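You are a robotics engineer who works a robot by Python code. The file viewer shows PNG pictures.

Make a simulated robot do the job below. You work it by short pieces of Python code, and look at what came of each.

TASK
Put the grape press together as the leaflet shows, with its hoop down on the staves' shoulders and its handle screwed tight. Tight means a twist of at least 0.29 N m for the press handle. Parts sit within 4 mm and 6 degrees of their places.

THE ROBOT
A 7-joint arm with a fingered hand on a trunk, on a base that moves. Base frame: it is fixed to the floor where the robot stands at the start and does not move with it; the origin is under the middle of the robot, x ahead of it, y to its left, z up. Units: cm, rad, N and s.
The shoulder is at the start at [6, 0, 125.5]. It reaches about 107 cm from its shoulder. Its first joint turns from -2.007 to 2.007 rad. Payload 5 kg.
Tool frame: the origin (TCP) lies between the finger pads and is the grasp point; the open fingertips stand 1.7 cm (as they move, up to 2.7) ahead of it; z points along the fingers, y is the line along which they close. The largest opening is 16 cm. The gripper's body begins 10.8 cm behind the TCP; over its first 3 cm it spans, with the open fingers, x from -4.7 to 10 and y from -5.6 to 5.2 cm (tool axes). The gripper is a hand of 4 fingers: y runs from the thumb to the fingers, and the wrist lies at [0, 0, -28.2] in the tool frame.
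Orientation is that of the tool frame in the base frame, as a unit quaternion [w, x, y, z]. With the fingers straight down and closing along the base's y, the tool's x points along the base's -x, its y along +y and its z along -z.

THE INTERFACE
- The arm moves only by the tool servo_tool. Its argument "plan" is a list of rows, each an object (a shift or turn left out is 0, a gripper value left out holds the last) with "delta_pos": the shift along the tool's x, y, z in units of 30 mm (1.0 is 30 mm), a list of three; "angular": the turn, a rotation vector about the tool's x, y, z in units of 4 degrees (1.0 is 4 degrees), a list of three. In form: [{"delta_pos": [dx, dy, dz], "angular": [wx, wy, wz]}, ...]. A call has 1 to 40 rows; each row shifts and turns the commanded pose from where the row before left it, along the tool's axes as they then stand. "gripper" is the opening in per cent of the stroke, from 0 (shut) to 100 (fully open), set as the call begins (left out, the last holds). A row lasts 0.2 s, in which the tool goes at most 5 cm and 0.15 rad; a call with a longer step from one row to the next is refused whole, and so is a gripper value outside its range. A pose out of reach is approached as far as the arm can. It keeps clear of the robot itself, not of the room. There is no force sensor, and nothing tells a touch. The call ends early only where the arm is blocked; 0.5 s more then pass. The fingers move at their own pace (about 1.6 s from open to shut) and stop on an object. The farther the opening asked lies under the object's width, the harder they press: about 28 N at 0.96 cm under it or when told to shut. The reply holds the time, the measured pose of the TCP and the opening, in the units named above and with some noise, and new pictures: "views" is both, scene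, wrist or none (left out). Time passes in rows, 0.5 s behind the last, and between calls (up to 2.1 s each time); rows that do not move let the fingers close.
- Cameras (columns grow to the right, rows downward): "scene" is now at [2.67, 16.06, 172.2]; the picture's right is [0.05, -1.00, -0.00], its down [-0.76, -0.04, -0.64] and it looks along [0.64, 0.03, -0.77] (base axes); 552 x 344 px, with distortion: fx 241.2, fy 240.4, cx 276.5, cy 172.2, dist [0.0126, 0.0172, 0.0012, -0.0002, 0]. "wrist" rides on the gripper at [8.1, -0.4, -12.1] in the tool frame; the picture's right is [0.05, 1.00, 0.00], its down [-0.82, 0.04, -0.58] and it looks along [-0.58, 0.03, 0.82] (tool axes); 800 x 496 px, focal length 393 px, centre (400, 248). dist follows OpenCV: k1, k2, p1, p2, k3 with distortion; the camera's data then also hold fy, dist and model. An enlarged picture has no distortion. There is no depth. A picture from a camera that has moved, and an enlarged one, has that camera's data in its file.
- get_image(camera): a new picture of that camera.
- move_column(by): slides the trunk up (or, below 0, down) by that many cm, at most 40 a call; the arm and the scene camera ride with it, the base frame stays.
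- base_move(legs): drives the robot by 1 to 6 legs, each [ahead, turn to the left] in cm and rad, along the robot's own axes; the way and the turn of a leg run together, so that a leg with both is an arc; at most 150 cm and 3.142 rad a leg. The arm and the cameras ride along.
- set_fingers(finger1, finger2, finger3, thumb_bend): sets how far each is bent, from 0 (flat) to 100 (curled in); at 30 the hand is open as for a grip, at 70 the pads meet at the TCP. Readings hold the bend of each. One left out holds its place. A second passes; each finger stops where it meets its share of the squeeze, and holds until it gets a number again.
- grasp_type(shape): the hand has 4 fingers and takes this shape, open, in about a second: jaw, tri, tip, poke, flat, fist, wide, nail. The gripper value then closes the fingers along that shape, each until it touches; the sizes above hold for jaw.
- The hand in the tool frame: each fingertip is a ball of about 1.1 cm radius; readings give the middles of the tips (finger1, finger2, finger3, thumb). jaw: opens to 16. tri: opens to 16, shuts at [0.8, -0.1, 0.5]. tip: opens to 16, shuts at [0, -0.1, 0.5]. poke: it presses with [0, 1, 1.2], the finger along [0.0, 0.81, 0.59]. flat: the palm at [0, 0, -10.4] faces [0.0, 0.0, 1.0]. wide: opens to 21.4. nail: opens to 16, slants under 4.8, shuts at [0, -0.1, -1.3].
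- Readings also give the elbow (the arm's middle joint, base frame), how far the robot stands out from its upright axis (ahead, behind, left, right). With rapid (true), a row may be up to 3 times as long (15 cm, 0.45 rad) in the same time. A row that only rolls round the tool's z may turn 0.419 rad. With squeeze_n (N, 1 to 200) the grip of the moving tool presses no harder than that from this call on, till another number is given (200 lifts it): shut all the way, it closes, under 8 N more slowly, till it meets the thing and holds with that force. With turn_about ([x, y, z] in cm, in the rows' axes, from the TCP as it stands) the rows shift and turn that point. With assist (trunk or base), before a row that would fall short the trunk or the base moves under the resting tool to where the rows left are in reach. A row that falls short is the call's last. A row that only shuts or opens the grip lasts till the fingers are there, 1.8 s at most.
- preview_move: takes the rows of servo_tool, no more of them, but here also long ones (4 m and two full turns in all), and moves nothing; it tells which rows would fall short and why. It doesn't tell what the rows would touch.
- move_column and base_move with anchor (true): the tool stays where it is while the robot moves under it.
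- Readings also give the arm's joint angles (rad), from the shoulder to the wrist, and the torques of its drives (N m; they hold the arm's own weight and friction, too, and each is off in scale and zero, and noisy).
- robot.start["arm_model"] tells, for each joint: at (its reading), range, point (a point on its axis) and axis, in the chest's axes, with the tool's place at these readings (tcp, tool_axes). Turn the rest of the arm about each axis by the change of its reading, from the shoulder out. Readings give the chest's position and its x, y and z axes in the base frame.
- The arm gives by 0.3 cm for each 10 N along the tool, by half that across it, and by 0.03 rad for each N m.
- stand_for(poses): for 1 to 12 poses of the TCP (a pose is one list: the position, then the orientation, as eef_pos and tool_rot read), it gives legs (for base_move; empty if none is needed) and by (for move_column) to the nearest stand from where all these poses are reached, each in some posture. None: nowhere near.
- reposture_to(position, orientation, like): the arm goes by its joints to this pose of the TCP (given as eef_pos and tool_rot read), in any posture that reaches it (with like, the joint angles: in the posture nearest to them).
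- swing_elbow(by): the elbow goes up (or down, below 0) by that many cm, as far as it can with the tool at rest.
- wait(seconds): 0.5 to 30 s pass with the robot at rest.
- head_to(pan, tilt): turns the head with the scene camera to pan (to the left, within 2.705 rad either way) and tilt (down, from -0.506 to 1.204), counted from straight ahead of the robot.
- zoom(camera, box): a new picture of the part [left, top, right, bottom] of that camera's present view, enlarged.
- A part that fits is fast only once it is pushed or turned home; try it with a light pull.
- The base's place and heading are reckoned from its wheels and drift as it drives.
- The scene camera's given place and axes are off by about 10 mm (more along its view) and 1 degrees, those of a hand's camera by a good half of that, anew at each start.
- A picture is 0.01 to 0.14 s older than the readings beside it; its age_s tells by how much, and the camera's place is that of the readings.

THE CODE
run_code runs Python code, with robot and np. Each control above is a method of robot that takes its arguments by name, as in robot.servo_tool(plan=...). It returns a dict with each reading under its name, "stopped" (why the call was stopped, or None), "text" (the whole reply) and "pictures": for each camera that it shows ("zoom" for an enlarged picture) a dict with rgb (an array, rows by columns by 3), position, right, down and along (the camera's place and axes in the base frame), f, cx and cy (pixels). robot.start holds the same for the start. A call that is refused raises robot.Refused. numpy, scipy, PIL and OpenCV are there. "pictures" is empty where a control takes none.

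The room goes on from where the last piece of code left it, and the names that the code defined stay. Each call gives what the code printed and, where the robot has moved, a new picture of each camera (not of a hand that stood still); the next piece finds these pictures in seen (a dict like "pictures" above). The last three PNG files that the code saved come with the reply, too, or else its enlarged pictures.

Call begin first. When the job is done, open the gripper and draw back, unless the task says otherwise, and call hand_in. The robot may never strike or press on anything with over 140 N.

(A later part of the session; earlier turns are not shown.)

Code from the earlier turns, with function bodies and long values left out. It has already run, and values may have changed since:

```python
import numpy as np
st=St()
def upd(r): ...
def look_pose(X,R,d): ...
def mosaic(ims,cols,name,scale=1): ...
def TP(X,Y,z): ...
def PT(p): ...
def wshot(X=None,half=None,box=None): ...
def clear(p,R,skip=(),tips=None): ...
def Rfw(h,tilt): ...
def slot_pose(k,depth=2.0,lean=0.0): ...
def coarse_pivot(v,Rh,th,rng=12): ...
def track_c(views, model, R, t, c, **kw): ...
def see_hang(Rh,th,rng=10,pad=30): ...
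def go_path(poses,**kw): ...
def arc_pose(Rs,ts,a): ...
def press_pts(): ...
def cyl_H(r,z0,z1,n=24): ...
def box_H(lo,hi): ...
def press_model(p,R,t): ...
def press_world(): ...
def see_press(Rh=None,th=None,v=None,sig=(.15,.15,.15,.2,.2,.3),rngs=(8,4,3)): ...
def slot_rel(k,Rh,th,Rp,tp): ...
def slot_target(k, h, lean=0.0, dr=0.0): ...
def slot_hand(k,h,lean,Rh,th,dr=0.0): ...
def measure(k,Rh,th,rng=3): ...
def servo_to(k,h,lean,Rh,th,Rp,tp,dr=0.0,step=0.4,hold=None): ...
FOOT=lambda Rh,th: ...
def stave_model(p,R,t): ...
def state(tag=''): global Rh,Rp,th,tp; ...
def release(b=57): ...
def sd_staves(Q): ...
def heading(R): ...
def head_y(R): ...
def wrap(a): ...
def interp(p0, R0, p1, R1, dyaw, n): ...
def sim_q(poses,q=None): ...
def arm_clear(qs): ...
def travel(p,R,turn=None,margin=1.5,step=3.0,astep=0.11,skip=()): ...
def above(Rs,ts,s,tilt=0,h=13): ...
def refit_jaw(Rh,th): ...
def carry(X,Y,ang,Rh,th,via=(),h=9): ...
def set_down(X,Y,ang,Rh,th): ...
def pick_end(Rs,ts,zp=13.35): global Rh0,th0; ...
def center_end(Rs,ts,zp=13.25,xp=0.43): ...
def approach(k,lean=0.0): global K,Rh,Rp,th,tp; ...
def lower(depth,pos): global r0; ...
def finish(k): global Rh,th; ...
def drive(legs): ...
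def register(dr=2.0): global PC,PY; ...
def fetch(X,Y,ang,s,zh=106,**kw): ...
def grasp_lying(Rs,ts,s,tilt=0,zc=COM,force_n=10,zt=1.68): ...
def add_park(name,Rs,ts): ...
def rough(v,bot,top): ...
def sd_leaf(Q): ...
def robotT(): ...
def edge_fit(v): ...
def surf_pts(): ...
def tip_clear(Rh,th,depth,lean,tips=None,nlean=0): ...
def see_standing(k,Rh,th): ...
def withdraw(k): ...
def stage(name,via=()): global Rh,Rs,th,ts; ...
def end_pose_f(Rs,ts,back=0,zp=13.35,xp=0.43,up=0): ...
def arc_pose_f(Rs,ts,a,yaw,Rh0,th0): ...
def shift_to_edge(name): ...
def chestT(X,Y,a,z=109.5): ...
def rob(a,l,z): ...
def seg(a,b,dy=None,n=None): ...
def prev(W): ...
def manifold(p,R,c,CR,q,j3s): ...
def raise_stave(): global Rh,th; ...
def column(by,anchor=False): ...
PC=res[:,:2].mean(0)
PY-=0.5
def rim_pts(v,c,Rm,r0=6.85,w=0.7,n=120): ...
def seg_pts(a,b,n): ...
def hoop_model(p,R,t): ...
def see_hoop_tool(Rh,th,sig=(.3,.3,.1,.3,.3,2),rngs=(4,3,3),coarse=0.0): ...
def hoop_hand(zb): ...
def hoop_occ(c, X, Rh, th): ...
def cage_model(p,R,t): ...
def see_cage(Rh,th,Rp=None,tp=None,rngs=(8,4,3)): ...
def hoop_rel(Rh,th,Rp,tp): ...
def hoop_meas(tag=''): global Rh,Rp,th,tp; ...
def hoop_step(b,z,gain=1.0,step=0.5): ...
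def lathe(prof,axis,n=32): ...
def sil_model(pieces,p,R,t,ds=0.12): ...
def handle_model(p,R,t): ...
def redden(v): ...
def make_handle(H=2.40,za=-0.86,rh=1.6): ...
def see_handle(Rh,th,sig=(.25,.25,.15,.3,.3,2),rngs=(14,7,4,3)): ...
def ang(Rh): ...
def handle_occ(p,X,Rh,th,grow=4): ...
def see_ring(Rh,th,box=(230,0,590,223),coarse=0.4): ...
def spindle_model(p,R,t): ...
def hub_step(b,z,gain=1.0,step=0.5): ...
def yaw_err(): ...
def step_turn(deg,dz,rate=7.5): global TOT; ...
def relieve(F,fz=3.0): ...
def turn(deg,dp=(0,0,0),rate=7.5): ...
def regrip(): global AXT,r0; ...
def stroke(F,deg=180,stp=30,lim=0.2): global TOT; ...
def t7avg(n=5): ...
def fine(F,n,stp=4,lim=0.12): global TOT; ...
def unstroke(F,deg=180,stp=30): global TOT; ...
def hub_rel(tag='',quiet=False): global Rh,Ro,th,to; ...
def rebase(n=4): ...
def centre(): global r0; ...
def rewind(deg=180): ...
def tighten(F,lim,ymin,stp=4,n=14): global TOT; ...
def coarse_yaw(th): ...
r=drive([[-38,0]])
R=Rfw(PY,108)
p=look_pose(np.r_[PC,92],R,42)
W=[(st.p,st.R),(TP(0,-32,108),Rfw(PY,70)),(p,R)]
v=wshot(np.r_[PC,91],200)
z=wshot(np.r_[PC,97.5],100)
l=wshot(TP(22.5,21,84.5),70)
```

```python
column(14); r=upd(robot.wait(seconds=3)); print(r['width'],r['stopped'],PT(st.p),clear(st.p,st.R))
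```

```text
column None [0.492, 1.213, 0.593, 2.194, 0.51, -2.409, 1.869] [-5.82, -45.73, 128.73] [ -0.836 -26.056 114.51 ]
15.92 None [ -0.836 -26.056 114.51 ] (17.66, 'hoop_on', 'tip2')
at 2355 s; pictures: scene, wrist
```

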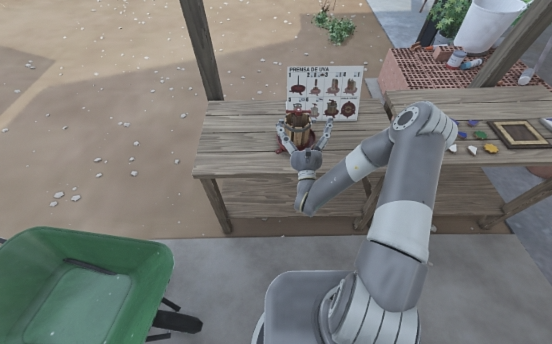

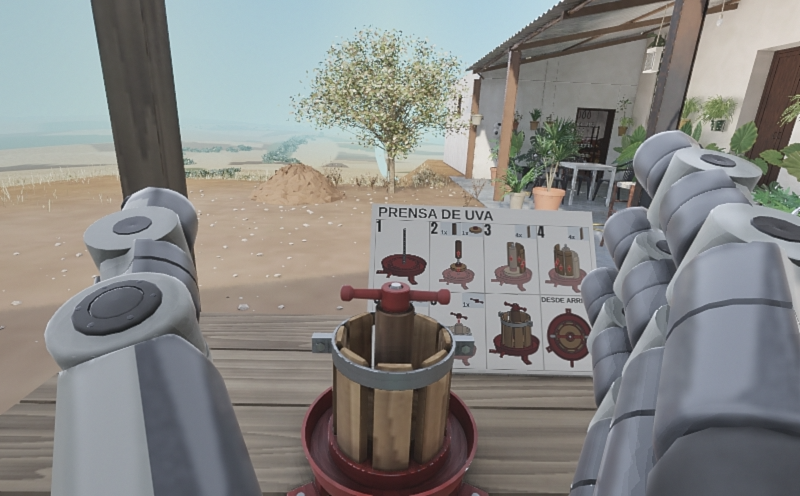

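Request:
hand_in()

```text
Handed in.
```

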